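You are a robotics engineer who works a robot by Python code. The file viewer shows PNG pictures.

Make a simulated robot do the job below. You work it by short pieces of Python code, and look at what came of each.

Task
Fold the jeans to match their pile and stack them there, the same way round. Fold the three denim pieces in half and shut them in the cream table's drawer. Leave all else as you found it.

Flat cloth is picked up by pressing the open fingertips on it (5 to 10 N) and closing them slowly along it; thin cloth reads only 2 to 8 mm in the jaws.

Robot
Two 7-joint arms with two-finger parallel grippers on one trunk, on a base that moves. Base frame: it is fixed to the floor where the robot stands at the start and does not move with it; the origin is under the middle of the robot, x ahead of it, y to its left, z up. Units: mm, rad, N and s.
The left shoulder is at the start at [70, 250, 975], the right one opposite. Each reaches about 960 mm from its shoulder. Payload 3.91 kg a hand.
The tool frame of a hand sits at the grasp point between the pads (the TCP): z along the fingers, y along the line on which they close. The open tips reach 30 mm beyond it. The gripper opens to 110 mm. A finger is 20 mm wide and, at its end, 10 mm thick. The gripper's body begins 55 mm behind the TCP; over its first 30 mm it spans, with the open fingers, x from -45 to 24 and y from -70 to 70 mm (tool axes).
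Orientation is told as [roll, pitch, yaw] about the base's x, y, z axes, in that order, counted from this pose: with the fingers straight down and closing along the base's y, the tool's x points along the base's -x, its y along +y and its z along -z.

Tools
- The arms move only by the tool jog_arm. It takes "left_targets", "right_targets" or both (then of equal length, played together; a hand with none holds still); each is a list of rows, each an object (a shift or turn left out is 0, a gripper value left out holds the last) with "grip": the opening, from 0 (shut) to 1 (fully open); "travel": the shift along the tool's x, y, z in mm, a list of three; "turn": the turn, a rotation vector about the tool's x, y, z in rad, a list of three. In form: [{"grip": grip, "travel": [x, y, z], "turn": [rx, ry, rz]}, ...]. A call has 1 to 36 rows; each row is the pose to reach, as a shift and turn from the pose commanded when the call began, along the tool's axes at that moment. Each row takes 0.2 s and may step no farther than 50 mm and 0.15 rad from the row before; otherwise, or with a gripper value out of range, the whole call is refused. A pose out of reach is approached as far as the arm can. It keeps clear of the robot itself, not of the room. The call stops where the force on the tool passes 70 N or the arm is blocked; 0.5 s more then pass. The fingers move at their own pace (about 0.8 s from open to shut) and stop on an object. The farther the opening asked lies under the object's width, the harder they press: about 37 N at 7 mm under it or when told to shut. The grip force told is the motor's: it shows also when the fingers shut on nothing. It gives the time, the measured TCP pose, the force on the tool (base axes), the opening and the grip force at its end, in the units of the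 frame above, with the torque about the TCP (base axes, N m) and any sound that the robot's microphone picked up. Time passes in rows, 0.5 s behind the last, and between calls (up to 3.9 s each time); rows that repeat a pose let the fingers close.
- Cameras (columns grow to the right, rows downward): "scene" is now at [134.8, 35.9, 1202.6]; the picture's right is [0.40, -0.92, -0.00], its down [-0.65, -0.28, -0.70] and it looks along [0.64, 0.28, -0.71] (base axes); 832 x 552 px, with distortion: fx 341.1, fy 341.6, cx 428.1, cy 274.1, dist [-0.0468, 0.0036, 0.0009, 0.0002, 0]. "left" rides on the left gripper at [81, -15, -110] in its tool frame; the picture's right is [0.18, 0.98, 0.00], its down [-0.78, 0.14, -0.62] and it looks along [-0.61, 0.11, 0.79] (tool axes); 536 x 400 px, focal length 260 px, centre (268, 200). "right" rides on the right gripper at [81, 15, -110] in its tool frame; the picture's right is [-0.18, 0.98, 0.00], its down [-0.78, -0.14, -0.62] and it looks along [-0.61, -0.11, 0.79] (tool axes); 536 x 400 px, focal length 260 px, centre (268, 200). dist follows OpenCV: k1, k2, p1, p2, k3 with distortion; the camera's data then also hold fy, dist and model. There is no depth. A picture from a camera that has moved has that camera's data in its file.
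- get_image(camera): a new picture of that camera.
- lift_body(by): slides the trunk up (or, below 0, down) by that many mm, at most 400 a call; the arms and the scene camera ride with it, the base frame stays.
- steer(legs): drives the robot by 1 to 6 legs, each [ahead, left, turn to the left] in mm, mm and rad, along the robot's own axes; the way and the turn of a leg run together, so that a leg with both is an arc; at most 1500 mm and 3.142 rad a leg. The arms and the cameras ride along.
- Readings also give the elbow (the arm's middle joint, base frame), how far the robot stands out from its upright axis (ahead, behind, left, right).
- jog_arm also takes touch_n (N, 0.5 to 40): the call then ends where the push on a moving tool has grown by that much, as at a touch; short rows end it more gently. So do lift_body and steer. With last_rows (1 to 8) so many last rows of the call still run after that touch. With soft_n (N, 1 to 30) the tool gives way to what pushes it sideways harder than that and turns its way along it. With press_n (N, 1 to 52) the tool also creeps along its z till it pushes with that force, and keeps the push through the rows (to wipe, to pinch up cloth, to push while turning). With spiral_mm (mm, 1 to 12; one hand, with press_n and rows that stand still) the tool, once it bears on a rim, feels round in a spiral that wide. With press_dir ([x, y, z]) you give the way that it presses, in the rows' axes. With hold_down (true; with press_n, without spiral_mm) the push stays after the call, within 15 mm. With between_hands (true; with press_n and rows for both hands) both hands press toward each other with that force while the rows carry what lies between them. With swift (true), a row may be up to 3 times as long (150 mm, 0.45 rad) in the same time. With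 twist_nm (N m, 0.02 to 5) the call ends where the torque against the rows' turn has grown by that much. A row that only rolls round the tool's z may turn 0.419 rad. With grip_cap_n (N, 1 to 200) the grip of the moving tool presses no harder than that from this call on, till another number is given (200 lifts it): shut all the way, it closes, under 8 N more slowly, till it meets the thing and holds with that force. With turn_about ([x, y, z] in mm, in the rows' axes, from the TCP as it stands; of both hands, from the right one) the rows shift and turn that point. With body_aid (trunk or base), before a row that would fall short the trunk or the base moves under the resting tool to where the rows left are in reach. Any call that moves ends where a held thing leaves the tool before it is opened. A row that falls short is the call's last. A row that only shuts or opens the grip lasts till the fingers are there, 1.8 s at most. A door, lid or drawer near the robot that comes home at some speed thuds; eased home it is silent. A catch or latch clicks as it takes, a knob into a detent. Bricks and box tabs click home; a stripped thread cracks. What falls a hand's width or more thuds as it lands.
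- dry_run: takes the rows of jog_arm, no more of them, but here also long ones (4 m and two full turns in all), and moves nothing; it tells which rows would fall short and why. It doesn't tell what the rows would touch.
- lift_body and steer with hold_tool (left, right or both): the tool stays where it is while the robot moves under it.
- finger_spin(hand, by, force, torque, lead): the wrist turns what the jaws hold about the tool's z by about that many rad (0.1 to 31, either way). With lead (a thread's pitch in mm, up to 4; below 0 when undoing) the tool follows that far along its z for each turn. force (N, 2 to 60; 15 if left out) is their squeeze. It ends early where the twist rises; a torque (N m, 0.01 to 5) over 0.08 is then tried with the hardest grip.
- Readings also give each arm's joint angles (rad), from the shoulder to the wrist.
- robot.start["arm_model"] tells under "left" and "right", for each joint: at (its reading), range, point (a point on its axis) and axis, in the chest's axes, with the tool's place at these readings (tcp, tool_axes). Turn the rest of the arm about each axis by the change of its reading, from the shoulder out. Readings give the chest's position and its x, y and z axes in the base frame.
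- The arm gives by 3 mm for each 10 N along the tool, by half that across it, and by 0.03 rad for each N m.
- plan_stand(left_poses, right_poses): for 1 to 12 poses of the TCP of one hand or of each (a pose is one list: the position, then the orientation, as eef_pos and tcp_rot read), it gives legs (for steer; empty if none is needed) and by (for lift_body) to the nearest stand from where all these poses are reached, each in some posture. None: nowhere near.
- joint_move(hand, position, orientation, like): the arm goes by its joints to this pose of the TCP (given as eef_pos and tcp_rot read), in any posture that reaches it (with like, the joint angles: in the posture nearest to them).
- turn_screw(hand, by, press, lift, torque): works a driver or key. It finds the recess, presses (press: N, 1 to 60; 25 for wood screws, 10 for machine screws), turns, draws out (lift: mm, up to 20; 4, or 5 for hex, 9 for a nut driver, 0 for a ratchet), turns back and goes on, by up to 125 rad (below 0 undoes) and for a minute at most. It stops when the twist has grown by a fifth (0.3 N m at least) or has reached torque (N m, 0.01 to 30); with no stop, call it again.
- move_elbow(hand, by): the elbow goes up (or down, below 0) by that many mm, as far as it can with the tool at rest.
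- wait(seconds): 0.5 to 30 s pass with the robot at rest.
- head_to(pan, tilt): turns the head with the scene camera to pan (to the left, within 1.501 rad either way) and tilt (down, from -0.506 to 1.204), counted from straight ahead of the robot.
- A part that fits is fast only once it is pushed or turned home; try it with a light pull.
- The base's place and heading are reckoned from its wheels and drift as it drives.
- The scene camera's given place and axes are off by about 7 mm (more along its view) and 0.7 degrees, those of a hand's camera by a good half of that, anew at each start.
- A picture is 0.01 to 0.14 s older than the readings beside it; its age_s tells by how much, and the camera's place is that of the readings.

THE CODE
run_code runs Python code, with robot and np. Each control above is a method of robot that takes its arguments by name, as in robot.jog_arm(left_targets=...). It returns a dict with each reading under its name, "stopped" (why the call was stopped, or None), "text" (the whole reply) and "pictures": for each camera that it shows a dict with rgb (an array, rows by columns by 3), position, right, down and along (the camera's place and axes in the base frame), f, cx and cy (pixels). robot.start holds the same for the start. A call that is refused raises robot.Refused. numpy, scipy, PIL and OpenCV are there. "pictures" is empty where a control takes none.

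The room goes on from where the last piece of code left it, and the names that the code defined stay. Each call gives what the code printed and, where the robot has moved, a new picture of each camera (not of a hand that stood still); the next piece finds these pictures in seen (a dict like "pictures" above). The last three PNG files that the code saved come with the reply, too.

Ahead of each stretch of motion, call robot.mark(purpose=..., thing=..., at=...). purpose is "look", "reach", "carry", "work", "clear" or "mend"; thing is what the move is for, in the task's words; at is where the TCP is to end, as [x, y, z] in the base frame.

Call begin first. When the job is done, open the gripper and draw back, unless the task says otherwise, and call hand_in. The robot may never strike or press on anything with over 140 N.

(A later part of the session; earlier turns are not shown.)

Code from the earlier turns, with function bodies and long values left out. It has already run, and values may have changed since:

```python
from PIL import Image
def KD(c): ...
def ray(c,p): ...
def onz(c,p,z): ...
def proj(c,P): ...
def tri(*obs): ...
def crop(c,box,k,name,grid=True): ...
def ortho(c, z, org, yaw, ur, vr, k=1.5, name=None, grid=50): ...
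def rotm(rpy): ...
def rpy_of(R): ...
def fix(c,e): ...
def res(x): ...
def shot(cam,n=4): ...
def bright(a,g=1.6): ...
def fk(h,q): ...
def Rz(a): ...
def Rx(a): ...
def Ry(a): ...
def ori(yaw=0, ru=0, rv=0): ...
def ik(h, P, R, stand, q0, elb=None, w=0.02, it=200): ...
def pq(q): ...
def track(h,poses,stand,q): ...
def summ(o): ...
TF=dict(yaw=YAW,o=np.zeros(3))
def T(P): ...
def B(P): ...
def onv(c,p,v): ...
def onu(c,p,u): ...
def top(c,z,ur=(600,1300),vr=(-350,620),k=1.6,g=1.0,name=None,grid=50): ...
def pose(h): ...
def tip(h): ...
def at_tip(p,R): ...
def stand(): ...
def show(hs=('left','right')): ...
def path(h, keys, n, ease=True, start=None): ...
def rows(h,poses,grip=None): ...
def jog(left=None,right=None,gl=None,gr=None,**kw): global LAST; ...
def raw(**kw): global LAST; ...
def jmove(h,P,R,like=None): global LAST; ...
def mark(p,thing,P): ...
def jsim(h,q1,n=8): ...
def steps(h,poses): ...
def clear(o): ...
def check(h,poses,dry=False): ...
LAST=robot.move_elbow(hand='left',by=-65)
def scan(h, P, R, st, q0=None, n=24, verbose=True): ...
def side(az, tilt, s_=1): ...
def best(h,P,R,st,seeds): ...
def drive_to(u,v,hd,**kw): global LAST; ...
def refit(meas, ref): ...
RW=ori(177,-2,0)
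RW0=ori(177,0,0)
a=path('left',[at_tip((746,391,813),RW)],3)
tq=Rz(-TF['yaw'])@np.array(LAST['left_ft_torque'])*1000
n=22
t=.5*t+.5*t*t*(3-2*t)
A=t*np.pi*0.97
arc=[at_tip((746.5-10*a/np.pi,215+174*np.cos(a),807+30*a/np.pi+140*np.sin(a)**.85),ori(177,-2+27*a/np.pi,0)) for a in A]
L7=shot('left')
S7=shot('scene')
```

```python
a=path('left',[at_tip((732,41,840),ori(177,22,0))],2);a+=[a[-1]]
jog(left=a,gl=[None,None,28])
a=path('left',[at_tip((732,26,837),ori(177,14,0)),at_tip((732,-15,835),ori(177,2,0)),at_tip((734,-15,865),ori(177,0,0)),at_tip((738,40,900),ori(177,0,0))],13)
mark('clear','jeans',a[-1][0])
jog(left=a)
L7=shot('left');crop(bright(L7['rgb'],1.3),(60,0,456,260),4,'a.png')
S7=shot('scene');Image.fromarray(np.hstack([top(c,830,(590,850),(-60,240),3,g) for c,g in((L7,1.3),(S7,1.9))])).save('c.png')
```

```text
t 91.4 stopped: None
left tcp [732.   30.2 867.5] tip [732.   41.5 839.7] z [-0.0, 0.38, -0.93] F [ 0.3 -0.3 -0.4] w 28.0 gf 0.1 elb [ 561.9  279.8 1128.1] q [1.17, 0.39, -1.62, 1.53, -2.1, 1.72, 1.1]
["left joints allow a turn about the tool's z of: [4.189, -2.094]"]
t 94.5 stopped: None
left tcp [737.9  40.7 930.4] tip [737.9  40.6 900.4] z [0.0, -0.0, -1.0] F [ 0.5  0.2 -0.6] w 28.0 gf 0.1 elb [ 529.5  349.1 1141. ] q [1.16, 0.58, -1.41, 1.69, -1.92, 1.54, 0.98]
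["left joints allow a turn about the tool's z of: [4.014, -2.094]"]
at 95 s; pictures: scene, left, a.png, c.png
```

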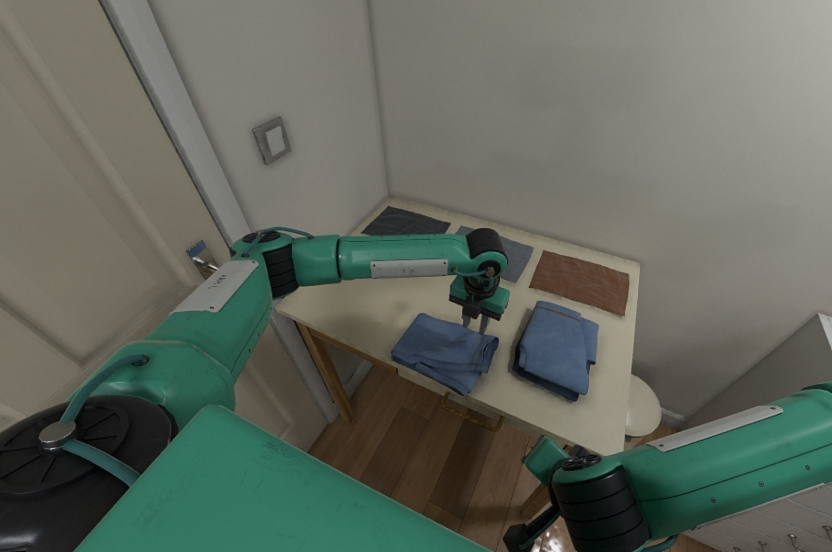

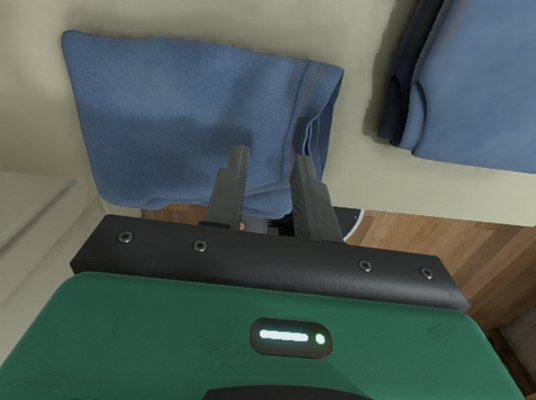

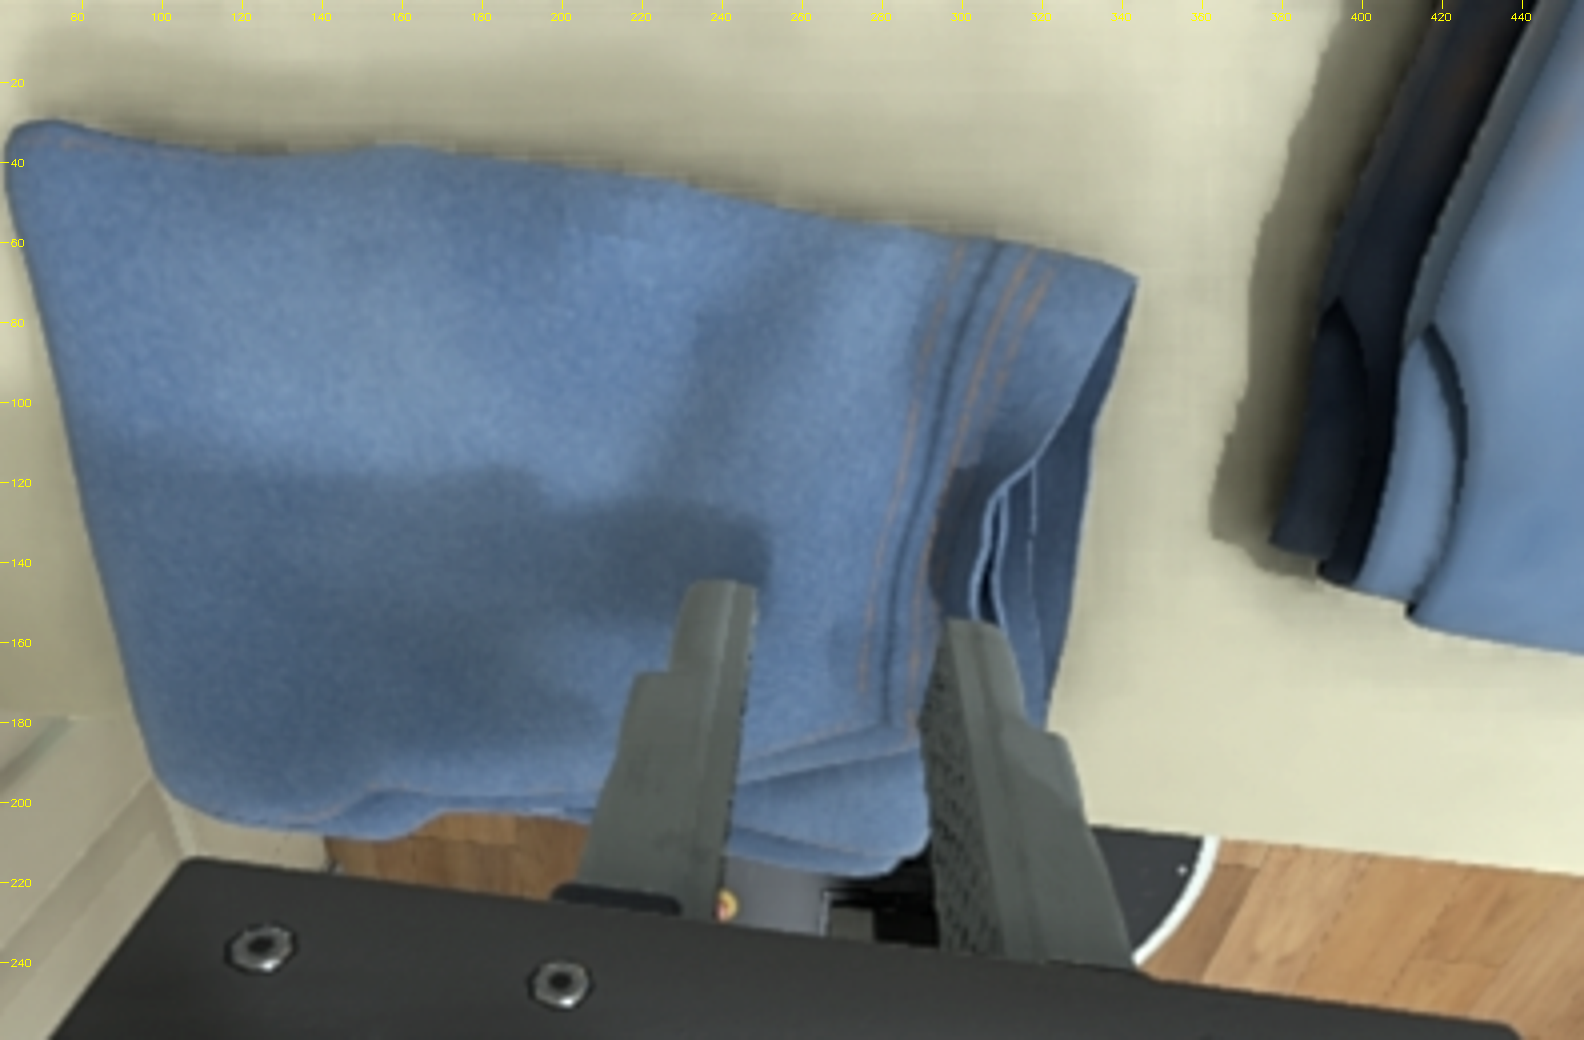

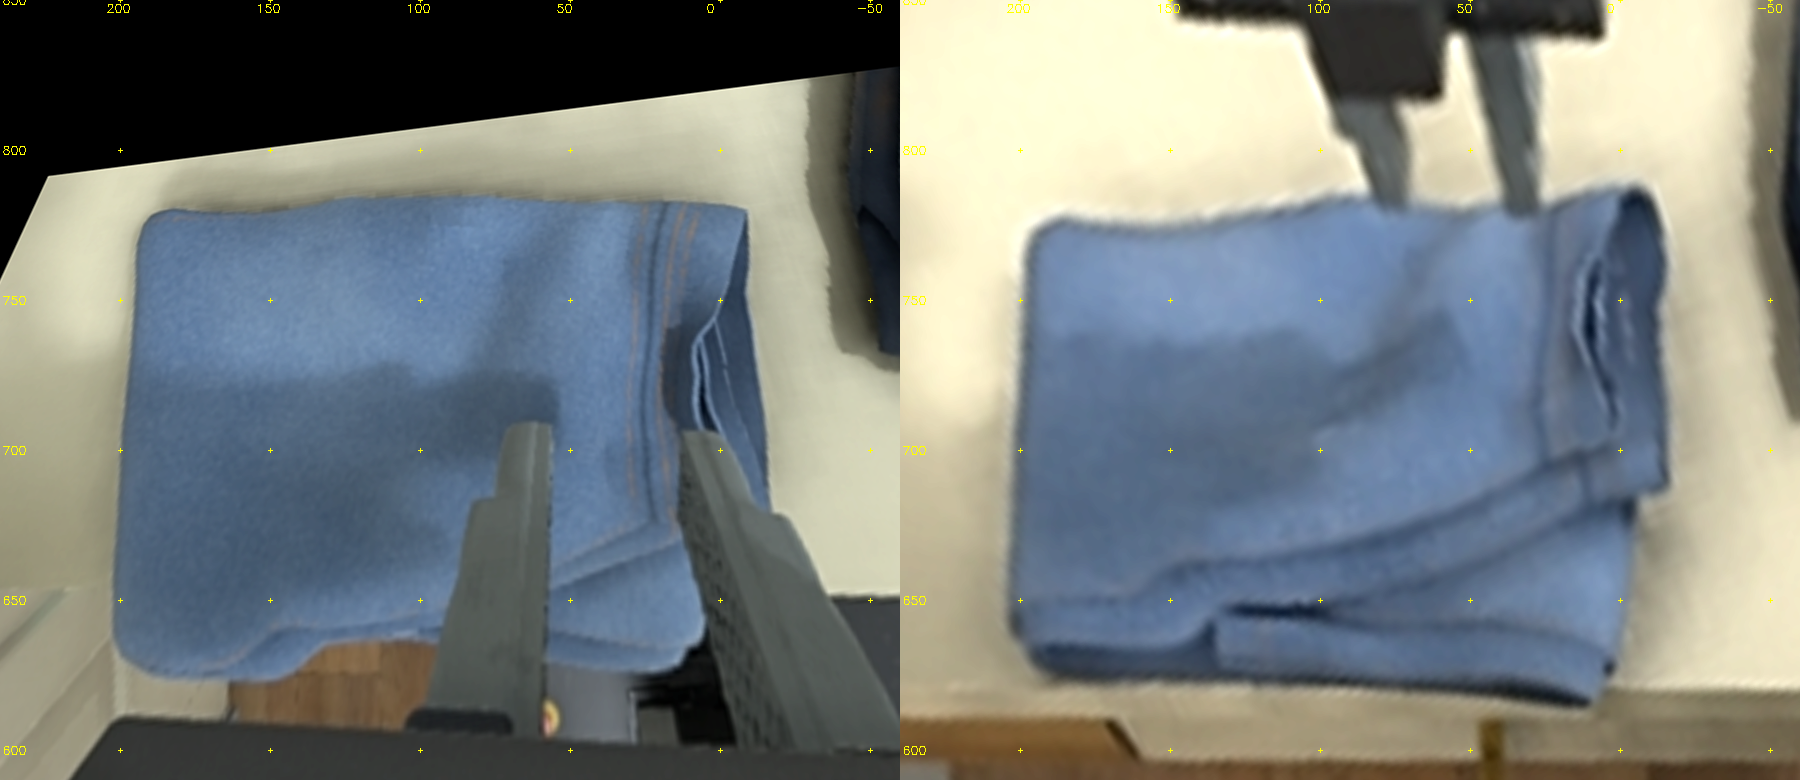

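```python
RP=ori(178,0,0)
a=path('left',[at_tip((727,92,862),RP),at_tip((725,86,846),RP),at_tip((724,70,834),RP),at_tip((724,63,824),RP)],10)
mark('work','jeans',a[-1][0])
jog(left=a,gl=[50,75,100]+[100]*7)
raw(left_targets=[{}]*8,press_n=14)
print(Rz(-TF['yaw'])@np.array(LAST['left_ft_torque'])*1000)
L7=shot('left');crop(bright(L7['rgb'],1.3),(0,0,456,260),3,'a.png')
S7=shot('scene');Image.fromarray(np.hstack([top(c,820,(590,850),(-60,240),3,g) for c,g in((L7,1.3),(S7,1.9))])).save('c.png')
```

```text
t 97.0 stopped: None
left tcp [724.8  63.2 854.2] tip [724.9  63.1 824.2] z [0.0, -0.0, -1.0] F [0.  1.1 1.8] w 100.0 gf 0.1 elb [ 506.2  358.3 1110. ] q [1.05, 0.61, -1.45, 1.65, -2.01, 1.42, 0.96]
["left joints allow a turn about the tool's z of: [4.014, -2.618]"]
t 99.2 stopped: None
left tcp [724.8  63.3 848. ] tip [724.9  63.1 818. ] z [0.0, -0.01, -1.0] F [-0.4  2.3 13.7] w 99.6 gf 0.2 elb [ 504.9  357.7 1107. ] q [1.04, 0.61, -1.45, 1.63, -2.01, 1.4, 0.94]
["left joints allow a turn about the tool's z of: [4.014, -2.618]"]
[-368.8  160.   -40. ]
at 99 s; pictures: scene, left, a.png, c.png
```

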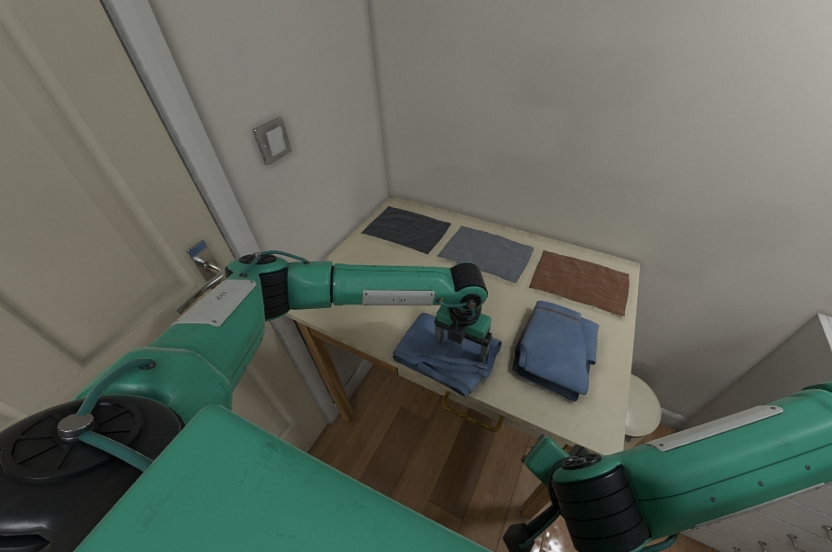

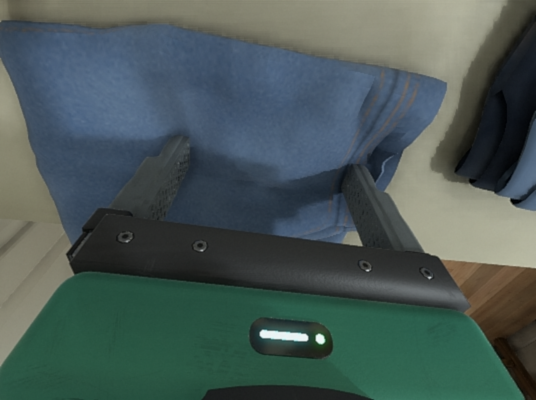

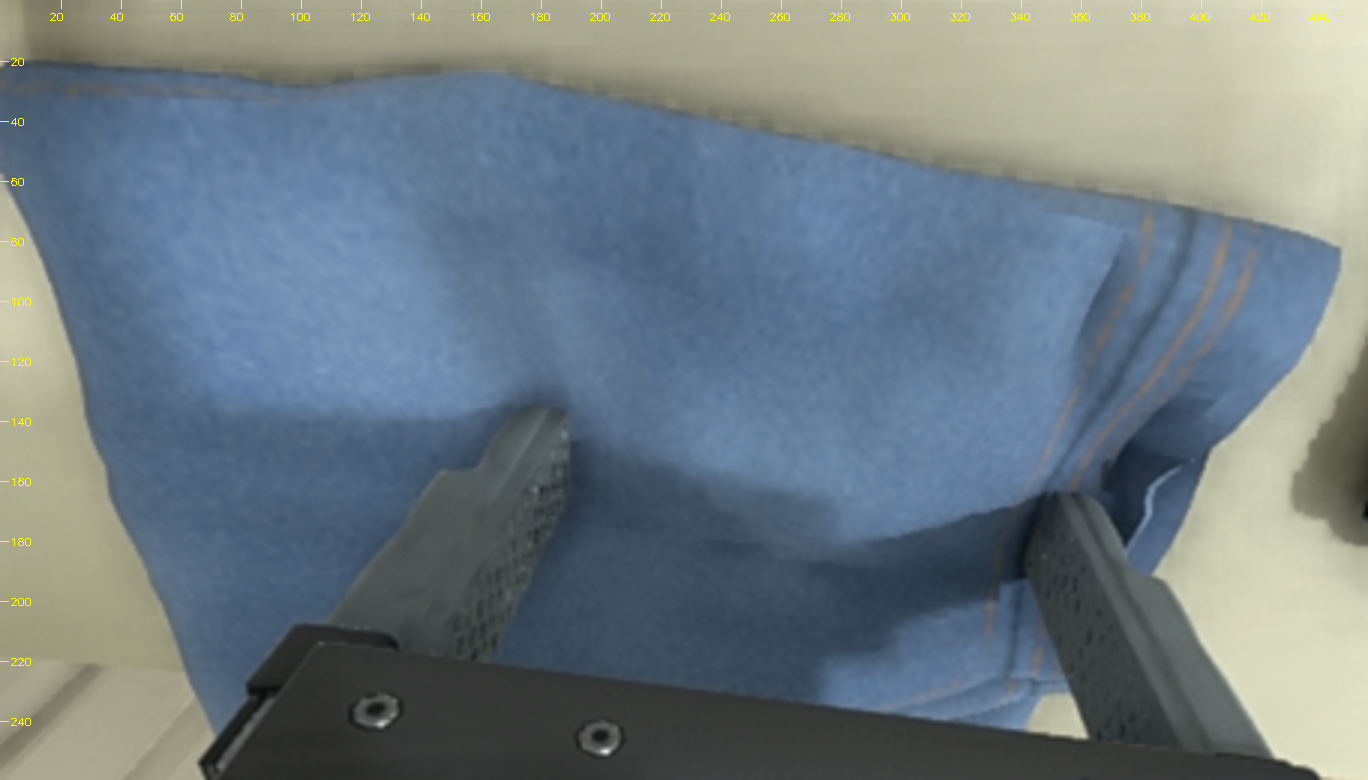

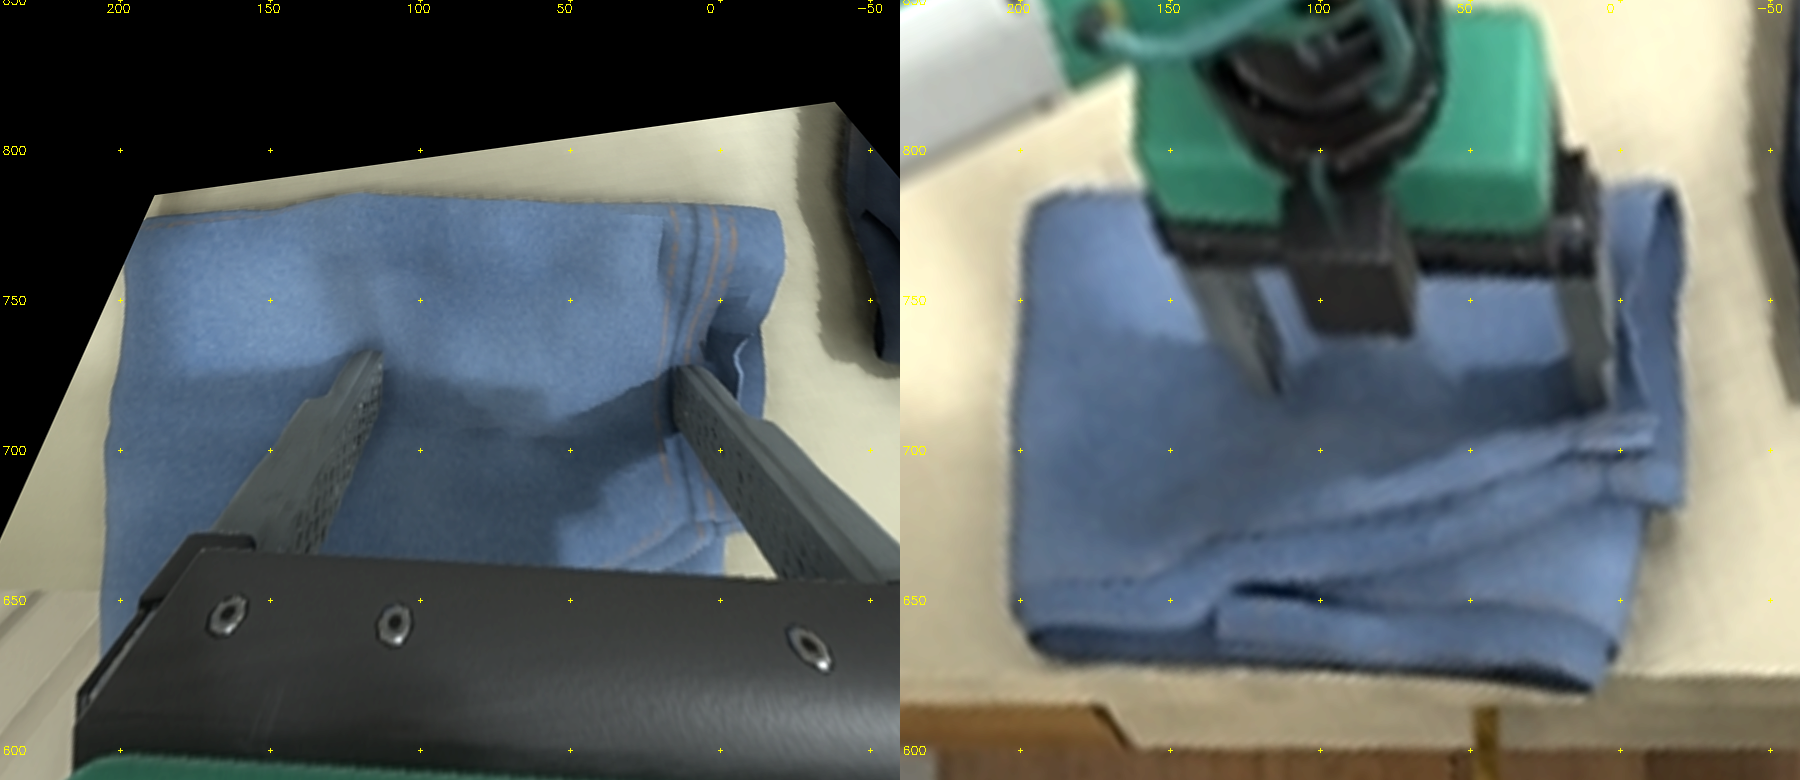

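```python
P,R=pose('left')
a=[(P+[-d,0,0],R) for d in (0,0,4,9,14,19,22)]
mark('work','jeans',P+[-56,0,0])
jog(left=a,press_n=6)
L7=shot('left')
S7=shot('scene');Image.fromarray(np.hstack([top(c,820,(560,850),(-60,240),3,g) for c,g in((L7,1.3),(S7,1.9))])).save('c.png')
```

```text
t 101.1 stopped: None
left tcp [703.4  62.3 849.8] tip [703.6  62.1 819.8] z [0.0, -0.01, -1.0] F [ 3.1 -0.2  6.8] w 100.0 gf 0.0 elb [ 496.3  366.7 1105.9] q [1.03, 0.64, -1.46, 1.71, -2.04, 1.41, 0.99]
["left joints allow a turn about the tool's z of: [4.014, -2.618]"]
at 101 s; pictures: scene, left, c.png
```

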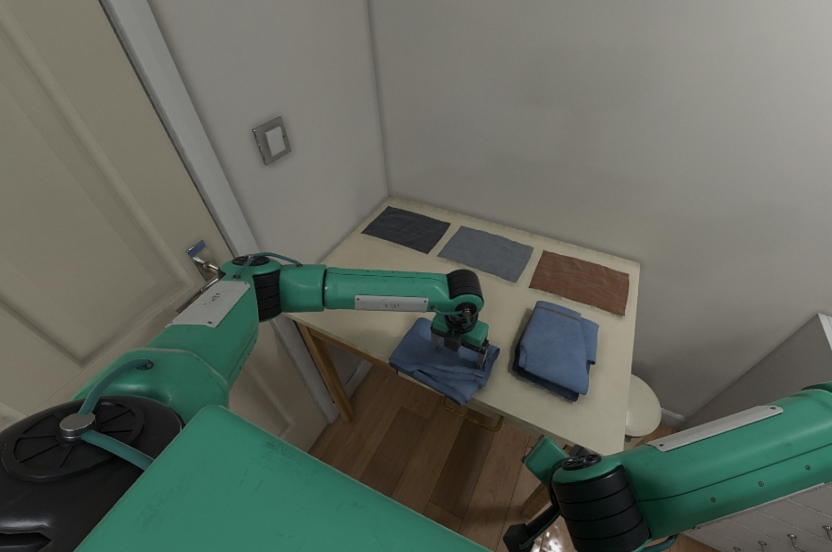

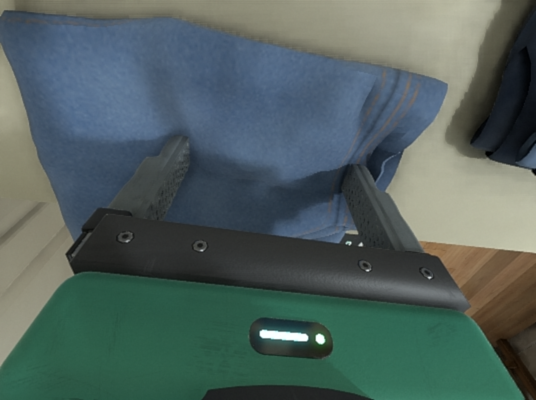

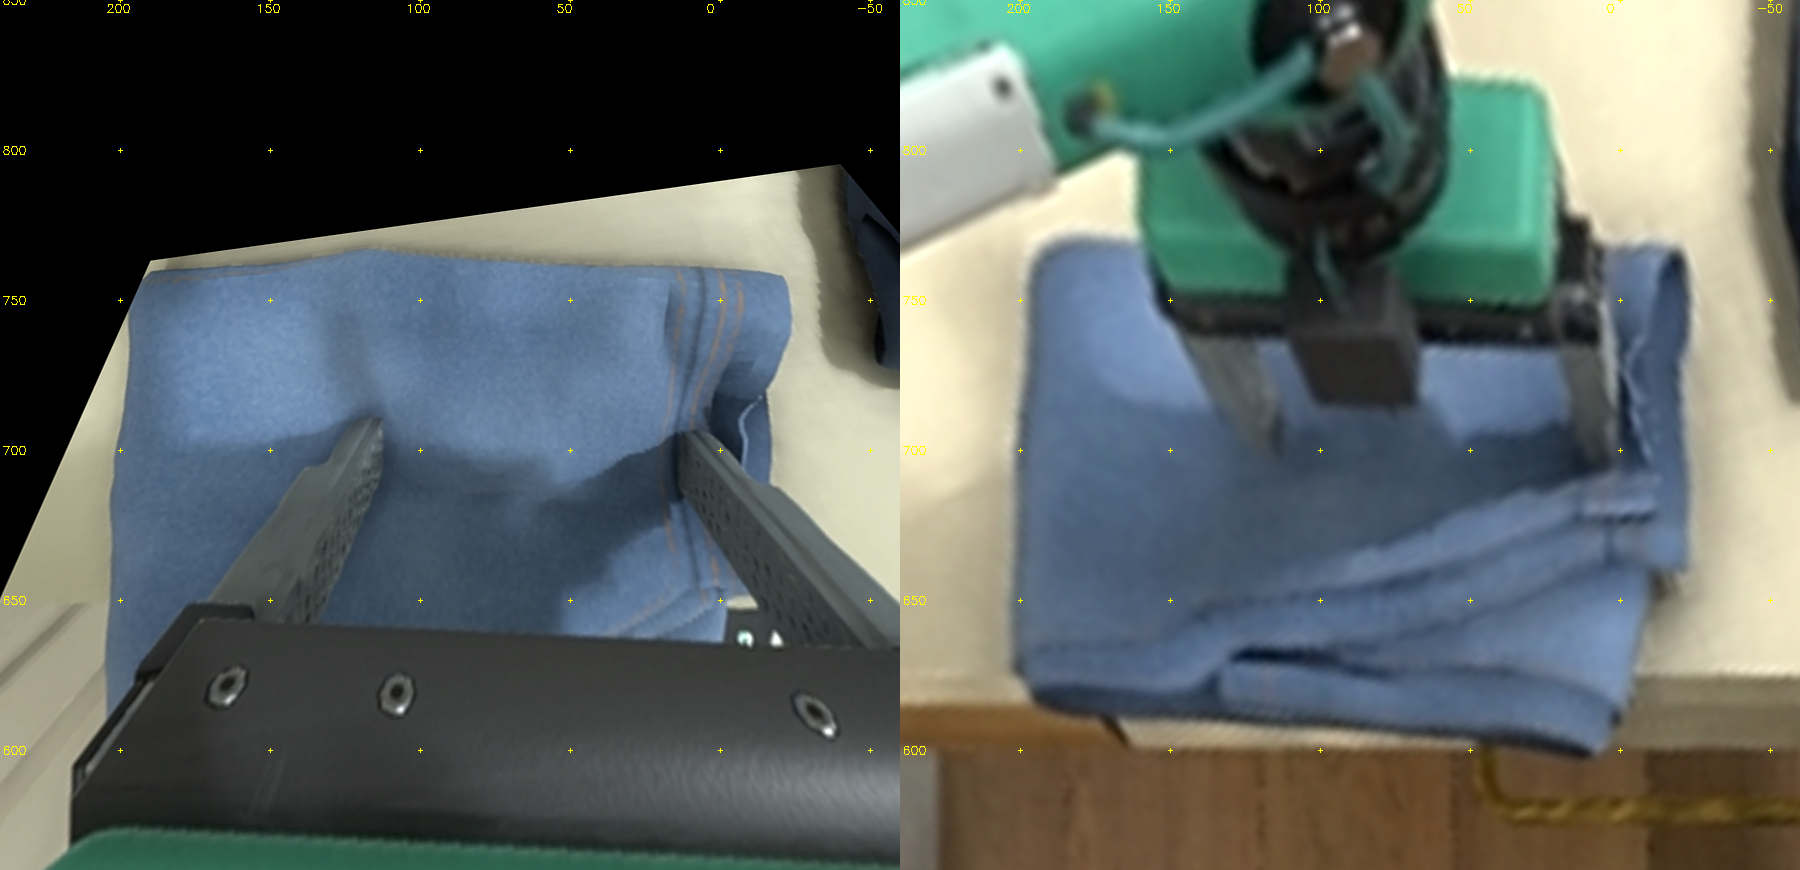

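```python
P,R=pose('left')
a=[(P+[-d,0,0],R) for d in (4,11,19,27,35,42,47,48)]
jog(left=a,press_n=6)
S7=shot('scene');R7=shot('right');top(S7,815,(520,850),(-60,240),3,1.9,'c.png');crop(bright(R7['rgb'],1.3),(300,0,536,200),5,'a.png')
RG=side(-3,0,-1);PG,_=at_tip((515,88,812),RG)
for sg,q0 in ((-1,[.35,0,-1.5,1.35,-1.2,-1.5,.17]),(1,[.35,0,-1.5,1.35,-1.2,-1.5,-2.9])):
    print(sg);o=scan('right',PG,side(-3,0,sg),stand(),q0)
```

```text
t 103.0 stopped: None
left tcp [655.1  62.  849.6] tip [655.2  61.9 819.6] z [0.0, -0.0, -1.0] F [ 2.4 -0.   6.4] w 100.0 gf 0.1 elb [ 477.5  384.4 1102. ] q [0.99, 0.7, -1.47, 1.86, -2.08, 1.43, 1.09]
["left joints allow a turn about the tool's z of: [4.189, -2.618]"]
-1
   0 [0.03, -0.22, -1.41, 1.21, -1.58, -1.52, 0.14] elb [ 256. -262.  890.] m 0.18 J2 handle 458 wall 456 table 289
   15 [0.18, -0.21, -1.6, 1.21, -1.37, -1.67, 0.16] elb [ 309. -263.  895.] m 0.19 J2 handle 458 wall 456 table 271
   30 [0.32, -0.23, -1.79, 1.21, -1.15, -1.82, 0.21] elb [ 359. -254.  910.] m 0.18 J2 handle 458 wall 456 table 229
   45 [0.46, -0.27, -1.97, 1.21, -0.91, -1.95, 0.29] elb [ 403. -236.  932.] m 0.06 J6 handle 458 wall 456 table 200
1
   0 [0.03, -0.22, -1.41, 1.2, -1.59, -1.51, -2.99] elb [ 255. -261.  890.] m 0.01 J7 handle 458 wall 455 table 289
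   15 [0.18, -0.21, -1.6, 1.21, -1.37, -1.67, -2.98] elb [ 309. -263.  895.] m 0.02 J7 handle 458 wall 455 table 271
   30 [0.32, -0.23, -1.79, 1.21, -1.15, -1.82, -2.94] elb [ 359. -254.  910.] m 0.07 J7 handle 458 wall 455 table 229
   45 [0.46, -0.27, -1.97, 1.21, -0.91, -1.95, -2.85] elb [ 403. -236.  933.] m 0.06 J6 handle 458 wall 455 table 200
at 104 s; pictures: scene, left, c.png, a.png
```

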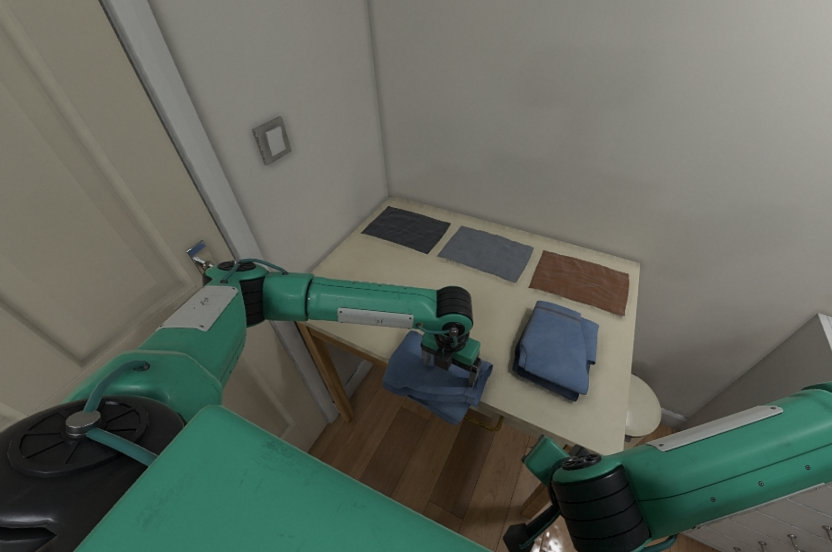

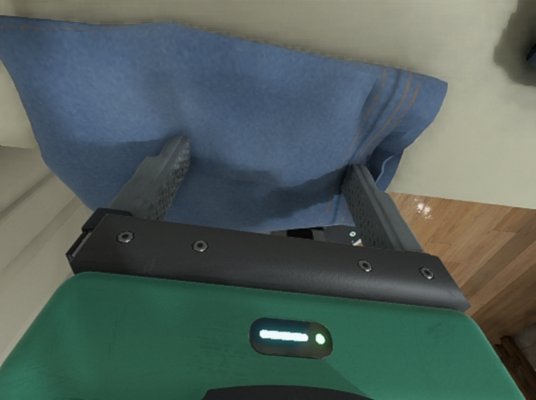

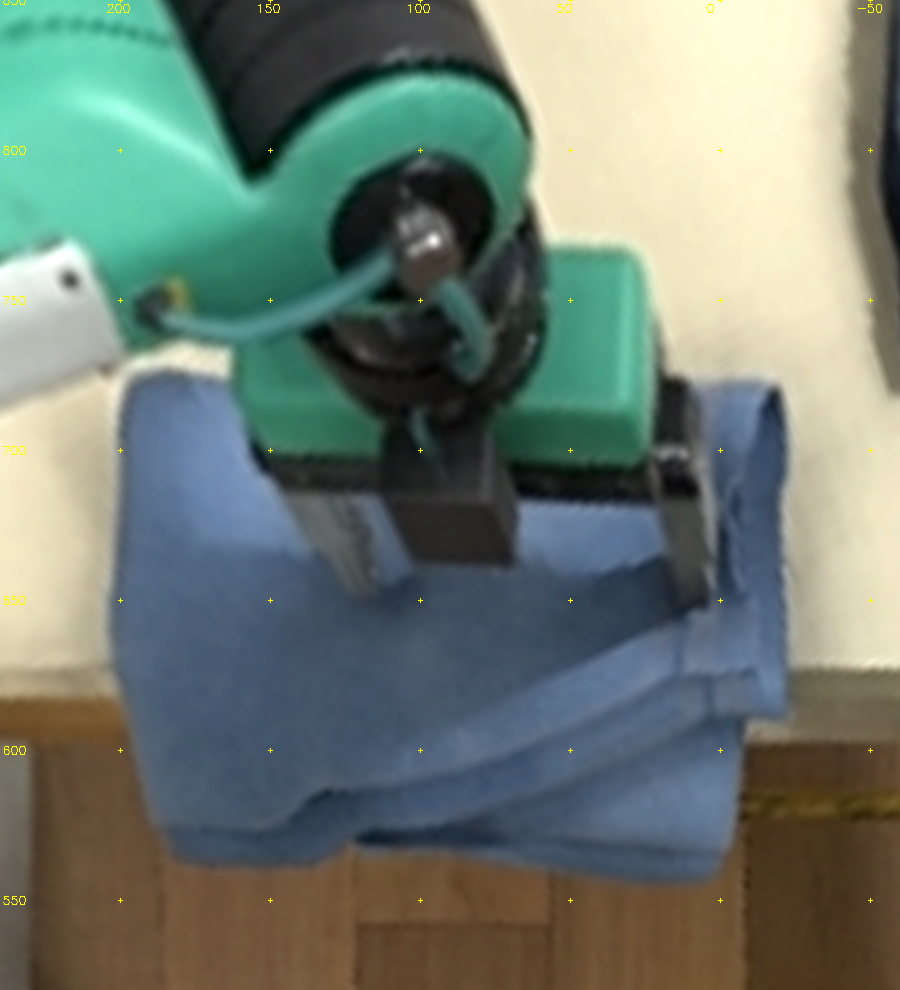

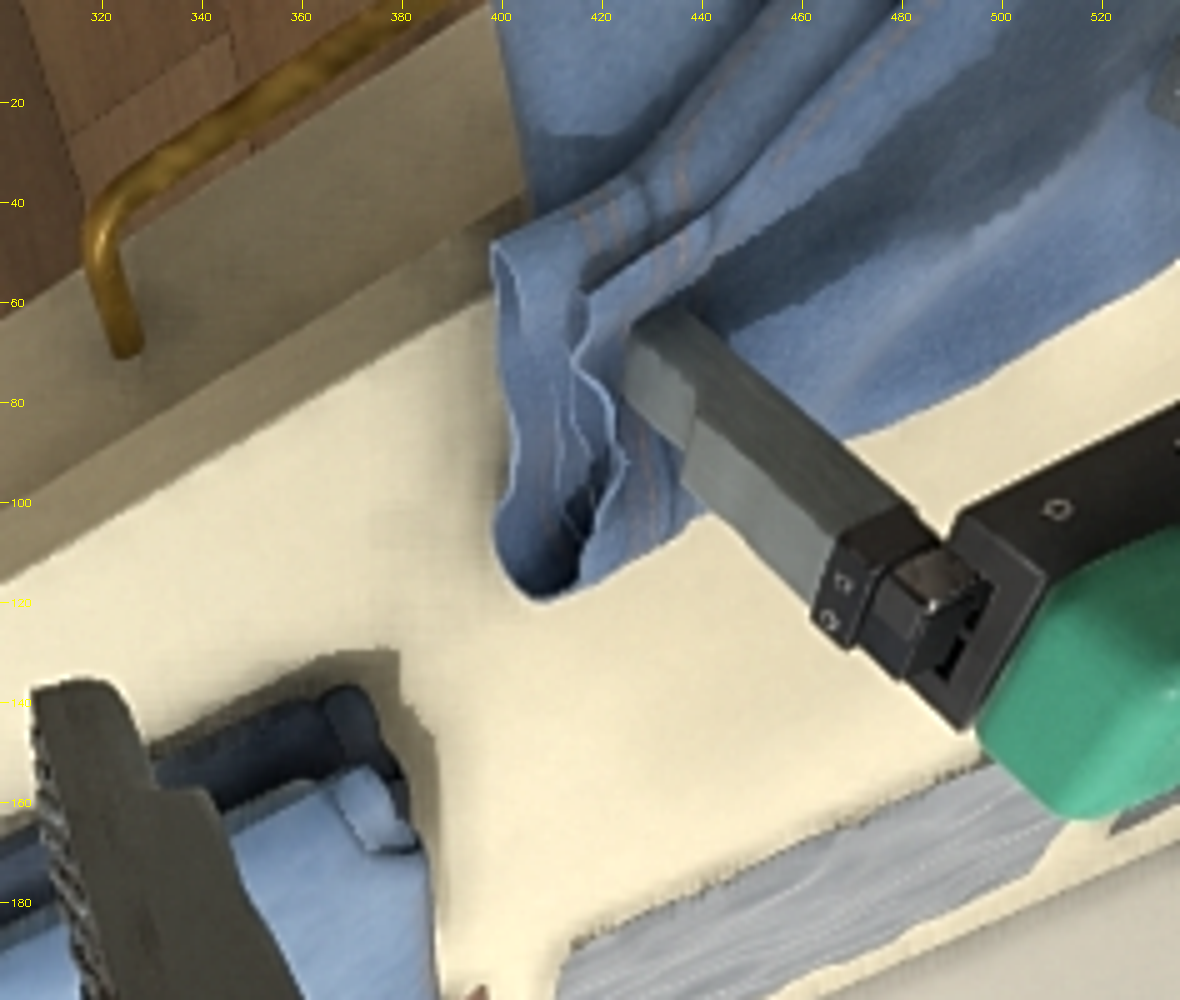

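```python
def carry_keys(az0):
    ks=[]
    def Rk(yaw,tl): return Rz(np.radians(yaw))@side(0,tl,1)@side(0,0,1).T@side(az0,0,1)
    for u in (540,580,626): ks.append(at_tip((u,88,795),Rk(0,0)))
    for tl in np.linspace(0,85,8): ks.append(at_tip((722-96*np.cos(np.radians(tl)),88,812+110*np.sin(np.radians(tl))),Rk(0,tl)))
    for f in np.linspace(0,1,8)[1:]: ks.append(at_tip((714+(850-714)*f,88-160*f,922+35*f),Rk(93*f,85)))
    for tl in np.linspace(85,22,7)[1:]: ks.append(at_tip((850,-62-100*np.cos(np.radians(tl)),835+115*np.sin(np.radians(tl))),Rk(93,tl)))
    return ks
st=stand();print(np.round(st,2))
for az0 in (-3,10,20):
    ks=carry_keys(az0)
    for sw in (15,30):
        o=[x for x in scan('right',*ks[0],st,[.35,0,-1.5,1.35,-1.2,-1.5,-2.9],verbose=False) if x[0]==sw]
        if not o: continue
        tr=track('right',ks,st,o[0][1]);print(az0,sw,summ(tr),clear(tr));print('   ',[round(float(x[3]),2) for x in tr])
for x in tr[::2]: print(pq(x[0]),x[1][3].round(),x[1][5].round())
```

```text
[ 161.1 -123.7    0.1 1275.5]
code12:17: RuntimeWarning: divide by zero encountered in scalar divide
  dq*=min(1,.1/np.abs(dq).max());q=np.clip(q+dq,rg[:,0],rg[:,1])
-3 15 elb v -551..-188 z 897..1485 u 312..633 err 409.5 marg 0.00 q0 [0.18, -0.22, -1.55, 1.13, -1.37, -1.61, -2.93] q1 [0.61, 0.25, -0.39, 1.11, -1.57, 1.34, -3.0] handle 399 wall 387 table 125
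    [0.07, 0.08, 0.11, 0.06, 0.0, 0.01, 0.01, 0.01, 0.0, 0.0, 0.0, 0.0, 0.0, 0.0, 0.0, 0.0, 0.0, 0.0, 0.0, 0.1, 0.09, 0.04, 0.0, 0.0]
-3 30 elb v -551..-188 z 910..1485 u 360..633 err 409.4 marg 0.00 q0 [0.32, -0.23, -1.74, 1.13, -1.15, -1.75, -2.89] q1 [0.61, 0.25, -0.39, 1.11, -1.57, 1.34, -3.0] handle 399 wall 387 table 125
    [0.11, 0.13, 0.16, 0.11, 0.03, 0.01, 0.01, 0.01, 0.0, 0.0, 0.0, 0.0, 0.0, 0.0, 0.0, 0.0, 0.0, 0.0, 0.0, 0.1, 0.09, 0.04, 0.0, 0.0]
10 15 elb v -497..-196 z 886..1455 u 313..639 err 411.9 marg 0.00 q0 [0.17, -0.09, -1.54, 1.3, -1.43, -1.38, -2.96] q1 [0.7, 0.18, -0.32, 0.95, -1.63, 1.59, -3.0] handle 448 wall 337 table 131
    [0.04, 0.06, 0.08, 0.03, 0.03, 0.01, 0.0, 0.0, 0.0, 0.0, 0.0, 0.0, 0.02, 0.0, 0.0, 0.0, 0.0, 0.0, 0.0, 0.0, 0.01, 0.01, 0.01, 0.01]
10 30 elb v -496..-189 z 900..1551 u 367..639 err 399.8 marg 0.00 q0 [0.33, -0.1, -1.73, 1.3, -1.23, -1.54, -2.92] q1 [0.71, 0.2, -0.38, 0.95, -1.58, 1.57, -3.0] handle 448 wall 337 table 134
    [0.08, 0.1, 0.13, 0.08, 0.02, 0.02, 0.01, 0.01, 0.01, 0.0, 0.0, 0.0, 0.0, 0.0, 0.0, 0.0, 0.0, 0.0, 0.0, 0.0, 0.01, 0.01, 0.0, 0.0]
20 15 elb v -452..-239 z 882..1432 u 311..641 err 448.0 marg 0.00 q0 [0.16, 0.01, -1.5, 1.4, -1.47, -1.18, -2.96] q1 [0.77, 0.14, -0.32, 0.84, -1.65, 1.75, -3.0] handle 485 wall 302 table 138
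    [0.04, 0.06, 0.09, 0.03, 0.03, 0.02, 0.01, 0.0, 0.0, 0.0, 0.0, 0.0, 0.0, 0.0, 0.0, 0.0, 0.0, 0.0, 0.0, 0.0, 0.0, 0.0, 0.0, 0.0]
20 30 elb v -452..-254 z 896..1408 u 370..645 err 74.3 marg 0.00 q0 [0.32, 0.0, -1.71, 1.4, -1.29, -1.35, -2.93] q1 [0.78, 0.18, -0.42, 0.85, -1.56, 1.7, -2.99] handle 485 wall 302 table 140
    [0.07, 0.1, 0.13, 0.08, 0.02, 0.01, 0.01, 0.01, 0.01, 0.01, 0.01, 0.01, 0.0, 0.05, 0.09, 0.12, 0.14, 0.14, 0.21, 0.11, 0.01, 0.01, 0.01, 0.01]
[0.32, 0.0, -1.71, 1.4, -1.29, -1.35, -2.93] [ 370. -343.  896.] [333.  13. 801.]
[0.43, 0.0, -1.64, 1.32, -1.22, -1.23, -2.87] [ 410. -341.  912.] [419.  13. 801.]
[0.62, 0.03, -1.74, 1.56, -0.78, -1.36, -2.98] [ 474. -349.  948.] [426.  13. 885.]
[0.88, 0.04, -1.7, 1.76, -0.1, -1.42, -2.99] [ 552. -350. 1020.] [ 478.   13. 1006.]
[1.15, 0.06, -1.63, 1.71, 0.59, -1.28, -3.0] [ 610. -356. 1112.] [ 574.   13. 1094.]
[1.79, -0.1, -2.24, 1.51, 1.64, -0.56, -3.0] [ 639. -314. 1325.] [ 682.    1. 1133.]
[1.92, -0.22, -2.57, 1.3, -0.21, 0.59, -1.44] [ 610. -254. 1395.] [ 770.  -33. 1144.]
[1.81, -0.12, -2.47, 1.08, -0.34, 0.94, -1.91] [ 630. -291. 1356.] [ 841.  -63. 1154.]
[1.71, -0.12, -2.43, 0.79, -0.45, 1.29, -2.4] [ 635. -288. 1316.] [ 901.  -80. 1164.]
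[1.65, -0.02, -2.36, 0.75, -0.46, 1.32, -2.76] [ 643. -327. 1295.] [ 928. -140. 1151.]
[1.51, 0.22, -2.08, 0.83, -0.48, 1.26, -2.99] [ 641. -419. 1244.] [ 932. -240. 1100.]
[0.91, 0.21, -0.65, 0.78, -1.5, 1.66, -2.99] [ 566. -412. 1040.] [ 923. -317. 1019.]
at 104 s; pictures: none, as the robot has not moved
```

```python
def carry_keys(az0,sg,tend,tmax=85):
    ks=[]
    def Rk(yaw,tl): return Rz(np.radians(yaw))@side(0,tl,1)@side(0,0,1).T@side(az0,0,sg)
    for u in (540,580,626): ks.append(at_tip((u,88,795),Rk(0,0)))
    for tl in np.linspace(0,tmax,8): ks.append(at_tip((722-96*np.cos(np.radians(tl)),88,812+110*np.sin(np.radians(tl))),Rk(0,tl)))
    for f in np.linspace(0,1,8)[1:]: ks.append(at_tip((714+(850-714)*f,88-160*f,922+35*f),Rk(93*f,tmax)))
    for tl in np.linspace(tmax,tend,7)[1:]: ks.append(at_tip((850,-62-100*np.cos(np.radians(tl)),835+115*np.sin(np.radians(tl))),Rk(93,tl)))
    return ks
for st in (stand(),(200,-150,.35,1275),(230,-150,.35,1200)):
  print(np.round(st,2))
  for az0 in (-3,12):
    ks=carry_keys(az0,-1,25,78)
    o=[x for x in scan('right',*ks[0],st,[.35,0,-1.5,1.35,-1.2,-1.5,.2],verbose=False) if x[0]==15]
    if not o: continue
    tr=track('right',ks,st,o[0][1]);print(az0,summ(tr),clear(tr));print('   ',[round(float(x[3]),2) for x in tr]);print('   ',[round(float(x[2])) for x in tr])
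  for x in tr[1::2]: print(pq(x[0]),x[1][3].round(),x[1][5].round())
```

```text
[ 161.1 -123.7    0.1 1275.5]
-3 elb v -430..-190 z 897..1063 u 312..584 err 0.2 marg 0.01 q0 [0.18, -0.22, -1.55, 1.13, -1.37, -1.61, 0.21] q1 [0.6, 0.19, -0.28, 1.13, 1.41, -1.42, -2.97] handle 399 wall 386 table 127
    [0.18, 0.18, 0.17, 0.18, 0.2, 0.19, 0.14, 0.08, 0.01, 0.01, 0.01, 0.08, 0.13, 0.17, 0.2, 0.23, 0.25, 0.26, 0.34, 0.41, 0.41, 0.3, 0.17, 0.03]
    [0, 0, 0, 0, 0, 0, 0, 0, 0, 0, 0, 0, 0, 0, 0, 0, 0, 0, 0, 0, 0, 0, 0, 0]
12 elb v -424..-195 z 884..1088 u 313..593 err 23.3 marg 0.01 q0 [0.17, -0.07, -1.53, 1.32, -1.44, -1.34, 0.18] q1 [0.76, 0.23, -0.49, 0.93, 1.62, -1.55, -2.98] handle 456 wall 330 table 143
    [0.34, 0.33, 0.32, 0.33, 0.35, 0.33, 0.28, 0.22, 0.15, 0.07, 0.01, 0.07, 0.13, 0.16, 0.14, 0.13, 0.11, 0.09, 0.13, 0.17, 0.21, 0.14, 0.02, 0.02]
    [0, 0, 0, 0, 0, 0, 0, 0, 0, 0, 0, 0, 0, 0, 0, 0, 0, 0, 0, 0, 0, 0, 0, 23]
[0.22, -0.07, -1.49, 1.29, -1.4, -1.29, 0.19] [ 333. -316.  889.] [365.  42. 801.]
[0.28, -0.07, -1.44, 1.3, -1.35, -1.24, 0.17] [ 358. -316.  895.] [411.  42. 818.]
[0.24, -0.07, -1.26, 1.61, -0.87, -1.23, -0.27] [ 346. -314.  892.] [434.  42. 941.]
[0.3, -0.18, -1.05, 1.71, -0.42, -1.45, -0.58] [ 365. -273.  906.] [ 500.   42. 1046.]
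[0.42, -0.33, -0.79, 1.6, -0.09, -1.7, -0.75] [ 404. -218.  941.] [ 600.   42. 1117.]
[0.59, -0.33, -0.6, 1.43, 0.18, -1.81, -1.03] [ 461. -217.  975.] [ 700.   10. 1144.]
[0.72, -0.22, -0.55, 1.35, 0.45, -1.84, -1.5] [ 510. -260.  996.] [ 767.  -45. 1154.]
[0.87, -0.13, -0.55, 1.17, 0.66, -1.88, -1.99] [ 555. -292. 1035.] [ 835.  -86. 1164.]
[1.03, -0.08, -0.6, 0.92, 0.79, -1.91, -2.53] [ 593. -307. 1088.] [ 898. -114. 1174.]
[0.9, 0.03, -0.44, 1.03, 0.95, -1.83, -2.67] [ 569. -356. 1042.] [ 901. -215. 1128.]
[0.8, 0.07, -0.29, 0.99, 1.12, -1.76, -2.86] [ 547. -377. 1013.] [ 904. -291. 1065.]
[0.76, 0.23, -0.49, 0.93, 1.62, -1.55, -2.98] [ 528. -424.  998.] [ 890. -346.  989.]
[ 200.  -150.     0.3 1275. ]
-3 elb v -297..-138 z 892..984 u 397..538 err 23.9 marg 0.00 q0 [0.19, -0.17, -1.48, 1.19, -1.33, -1.84, 0.2] q1 [0.34, -0.05, 0.5, 1.56, 0.97, -1.82, -2.99] handle 399 wall 386 table 73
    [0.16, 0.21, 0.27, 0.26, 0.28, 0.27, 0.23, 0.17, 0.09, 0.01, 0.0, 0.0, 0.0, 0.0, 0.0, 0.0, 0.0, 0.0, 0.0, 0.0, 0.05, 0.09, 0.07, 0.01]
    [0, 0, 0, 0, 0, 0, 0, 0, 0, 0, 13, 4, 0, 0, 0, 6, 14, 24, 22, 0, 0, 0, 0, 0]
12 elb v -446..-215 z 882..1026 u 409..666 err 0.1 marg 0.00 q0 [0.17, -0.02, -1.49, 1.37, -1.39, -1.6, 0.17] q1 [0.38, 0.37, -0.02, 1.35, 1.51, -1.64, -2.89] handle 456 wall 329 table 95
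    [0.38, 0.41, 0.43, 0.44, 0.46, 0.45, 0.42, 0.37, 0.28, 0.17, 0.08, 0.08, 0.07, 0.06, 0.04, 0.02, 0.01, 0.0, 0.09, 0.17, 0.25, 0.31, 0.26, 0.11]
    [0, 0, 0, 0, 0, 0, 0, 0, 0, 0, 0, 0, 0, 0, 0, 0, 0, 0, 0, 0, 0, 0, 0, 0]
[0.21, 0.01, -1.46, 1.37, -1.35, -1.56, 0.18] [ 430. -313.  885.] [365.  42. 801.]
[0.27, 0.04, -1.41, 1.42, -1.3, -1.5, 0.15] [ 456. -318.  891.] [411.  42. 818.]
[0.24, 0.05, -1.24, 1.74, -0.91, -1.49, -0.16] [ 449. -324.  888.] [434.  42. 941.]
[0.27, -0.03, -1.0, 1.89, -0.49, -1.63, -0.42] [ 454. -292.  894.] [ 500.   42. 1046.]
[0.36, -0.14, -0.71, 1.85, -0.12, -1.83, -0.58] [ 474. -240.  913.] [ 600.   42. 1117.]
[0.48, -0.11, -0.51, 1.75, 0.2, -1.93, -0.85] [ 523. -238.  934.] [ 700.   10. 1144.]
[0.57, 0.04, -0.44, 1.72, 0.5, -1.95, -1.29] [ 573. -285.  949.] [ 767.  -44. 1154.]
[0.68, 0.17, -0.43, 1.6, 0.75, -1.99, -1.75] [ 620. -324.  979.] [ 835.  -86. 1164.]
[0.82, 0.31, -0.53, 1.44, 0.98, -2.0, -2.22] [ 666. -362. 1026.] [ 898. -114. 1174.]
[0.63, 0.4, -0.33, 1.52, 1.13, -1.83, -2.39] [ 625. -419.  988.] [ 901. -216. 1128.]
[0.48, 0.42, -0.16, 1.49, 1.31, -1.7, -2.61] [ 583. -444.  959.] [ 904. -291. 1065.]
[0.38, 0.37, -0.02, 1.35, 1.51, -1.64, -2.89] [ 551. -442.  937.] [ 906. -345.  981.]
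[ 230.  -150.     0.3 1200. ]
-3 elb v -338..-138 z 817..907 u 428..582 err 77.2 marg 0.00 q0 [0.2, -0.16, -1.53, 1.42, -1.38, -1.93, -0.01] q1 [0.29, 0.03, 0.38, 1.79, 1.12, -1.82, -2.73] handle 399 wall 386 table 10
    [0.07, 0.12, 0.18, 0.17, 0.17, 0.14, 0.09, 0.02, 0.0, 0.0, 0.0, 0.0, 0.0, 0.0, 0.0, 0.0, 0.0, 0.0, 0.0, 0.0, 0.0, 0.07, 0.13, 0.18]
    [0, 0, 0, 0, 0, 0, 0, 0, 0, 34, 66, 56, 52, 50, 53, 59, 67, 77, 74, 67, 0, 0, 0, 0]
12 elb v -432..-126 z 808..941 u 444..662 err 130.7 marg 0.00 q0 [0.18, -0.01, -1.55, 1.59, -1.39, -1.7, -0.03] q1 [0.35, 0.33, 0.09, 1.59, 1.48, -1.75, -2.68] handle 456 wall 327 table 57
    [0.31, 0.36, 0.41, 0.41, 0.4, 0.37, 0.3, 0.2, 0.09, 0.0, 0.0, 0.0, 0.0, 0.0, 0.0, 0.0, 0.0, 0.0, 0.0, 0.0, 0.09, 0.16, 0.22, 0.25]
    [0, 0, 0, 0, 0, 0, 0, 0, 0, 0, 27, 33, 45, 61, 80, 99, 115, 128, 131, 0, 0, 0, 0, 0]
[0.23, 0.02, -1.51, 1.6, -1.34, -1.65, -0.02] [ 466. -314.  811.] [365.  42. 801.]
[0.29, 0.05, -1.45, 1.64, -1.28, -1.6, -0.05] [ 493. -319.  817.] [411.  42. 818.]
[0.25, -0.0, -1.26, 1.9, -0.92, -1.64, -0.32] [ 477. -304.  815.] [434.  42. 941.]
[0.27, -0.13, -1.0, 2.02, -0.56, -1.81, -0.54] [ 471. -253.  824.] [ 500.   42. 1046.]
[0.32, -0.35, -0.64, 1.96, -0.34, -2.0, -0.77] [ 457. -175.  853.] [ 600.   42. 1117.]
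[0.39, -0.4, -0.34, 1.87, -0.17, -2.0, -1.13] [ 474. -152.  870.] [ 695.    9. 1119.]
[0.44, -0.4, -0.13, 1.84, -0.09, -2.0, -1.72] [ 492. -150.  877.] [ 756.  -40. 1112.]
[0.54, -0.4, 0.07, 1.72, -0.12, -2.0, -2.33] [ 524. -142.  895.] [ 824.  -73. 1102.]
[0.75, -0.4, 0.35, 1.48, -0.41, -2.0, -2.91] [ 580. -126.  941.] [ 908.  -84. 1107.]
[0.66, 0.36, -0.25, 1.68, 1.16, -2.0, -2.23] [ 662. -403.  916.] [ 901. -216. 1128.]
[0.48, 0.37, -0.06, 1.69, 1.31, -1.85, -2.43] [ 613. -428.  880.] [ 904. -291. 1065.]
[0.35, 0.33, 0.09, 1.59, 1.48, -1.75, -2.68] [ 568. -429.  853.] [ 906. -345.  981.]
at 104 s; pictures: none, as the robot has not moved
```

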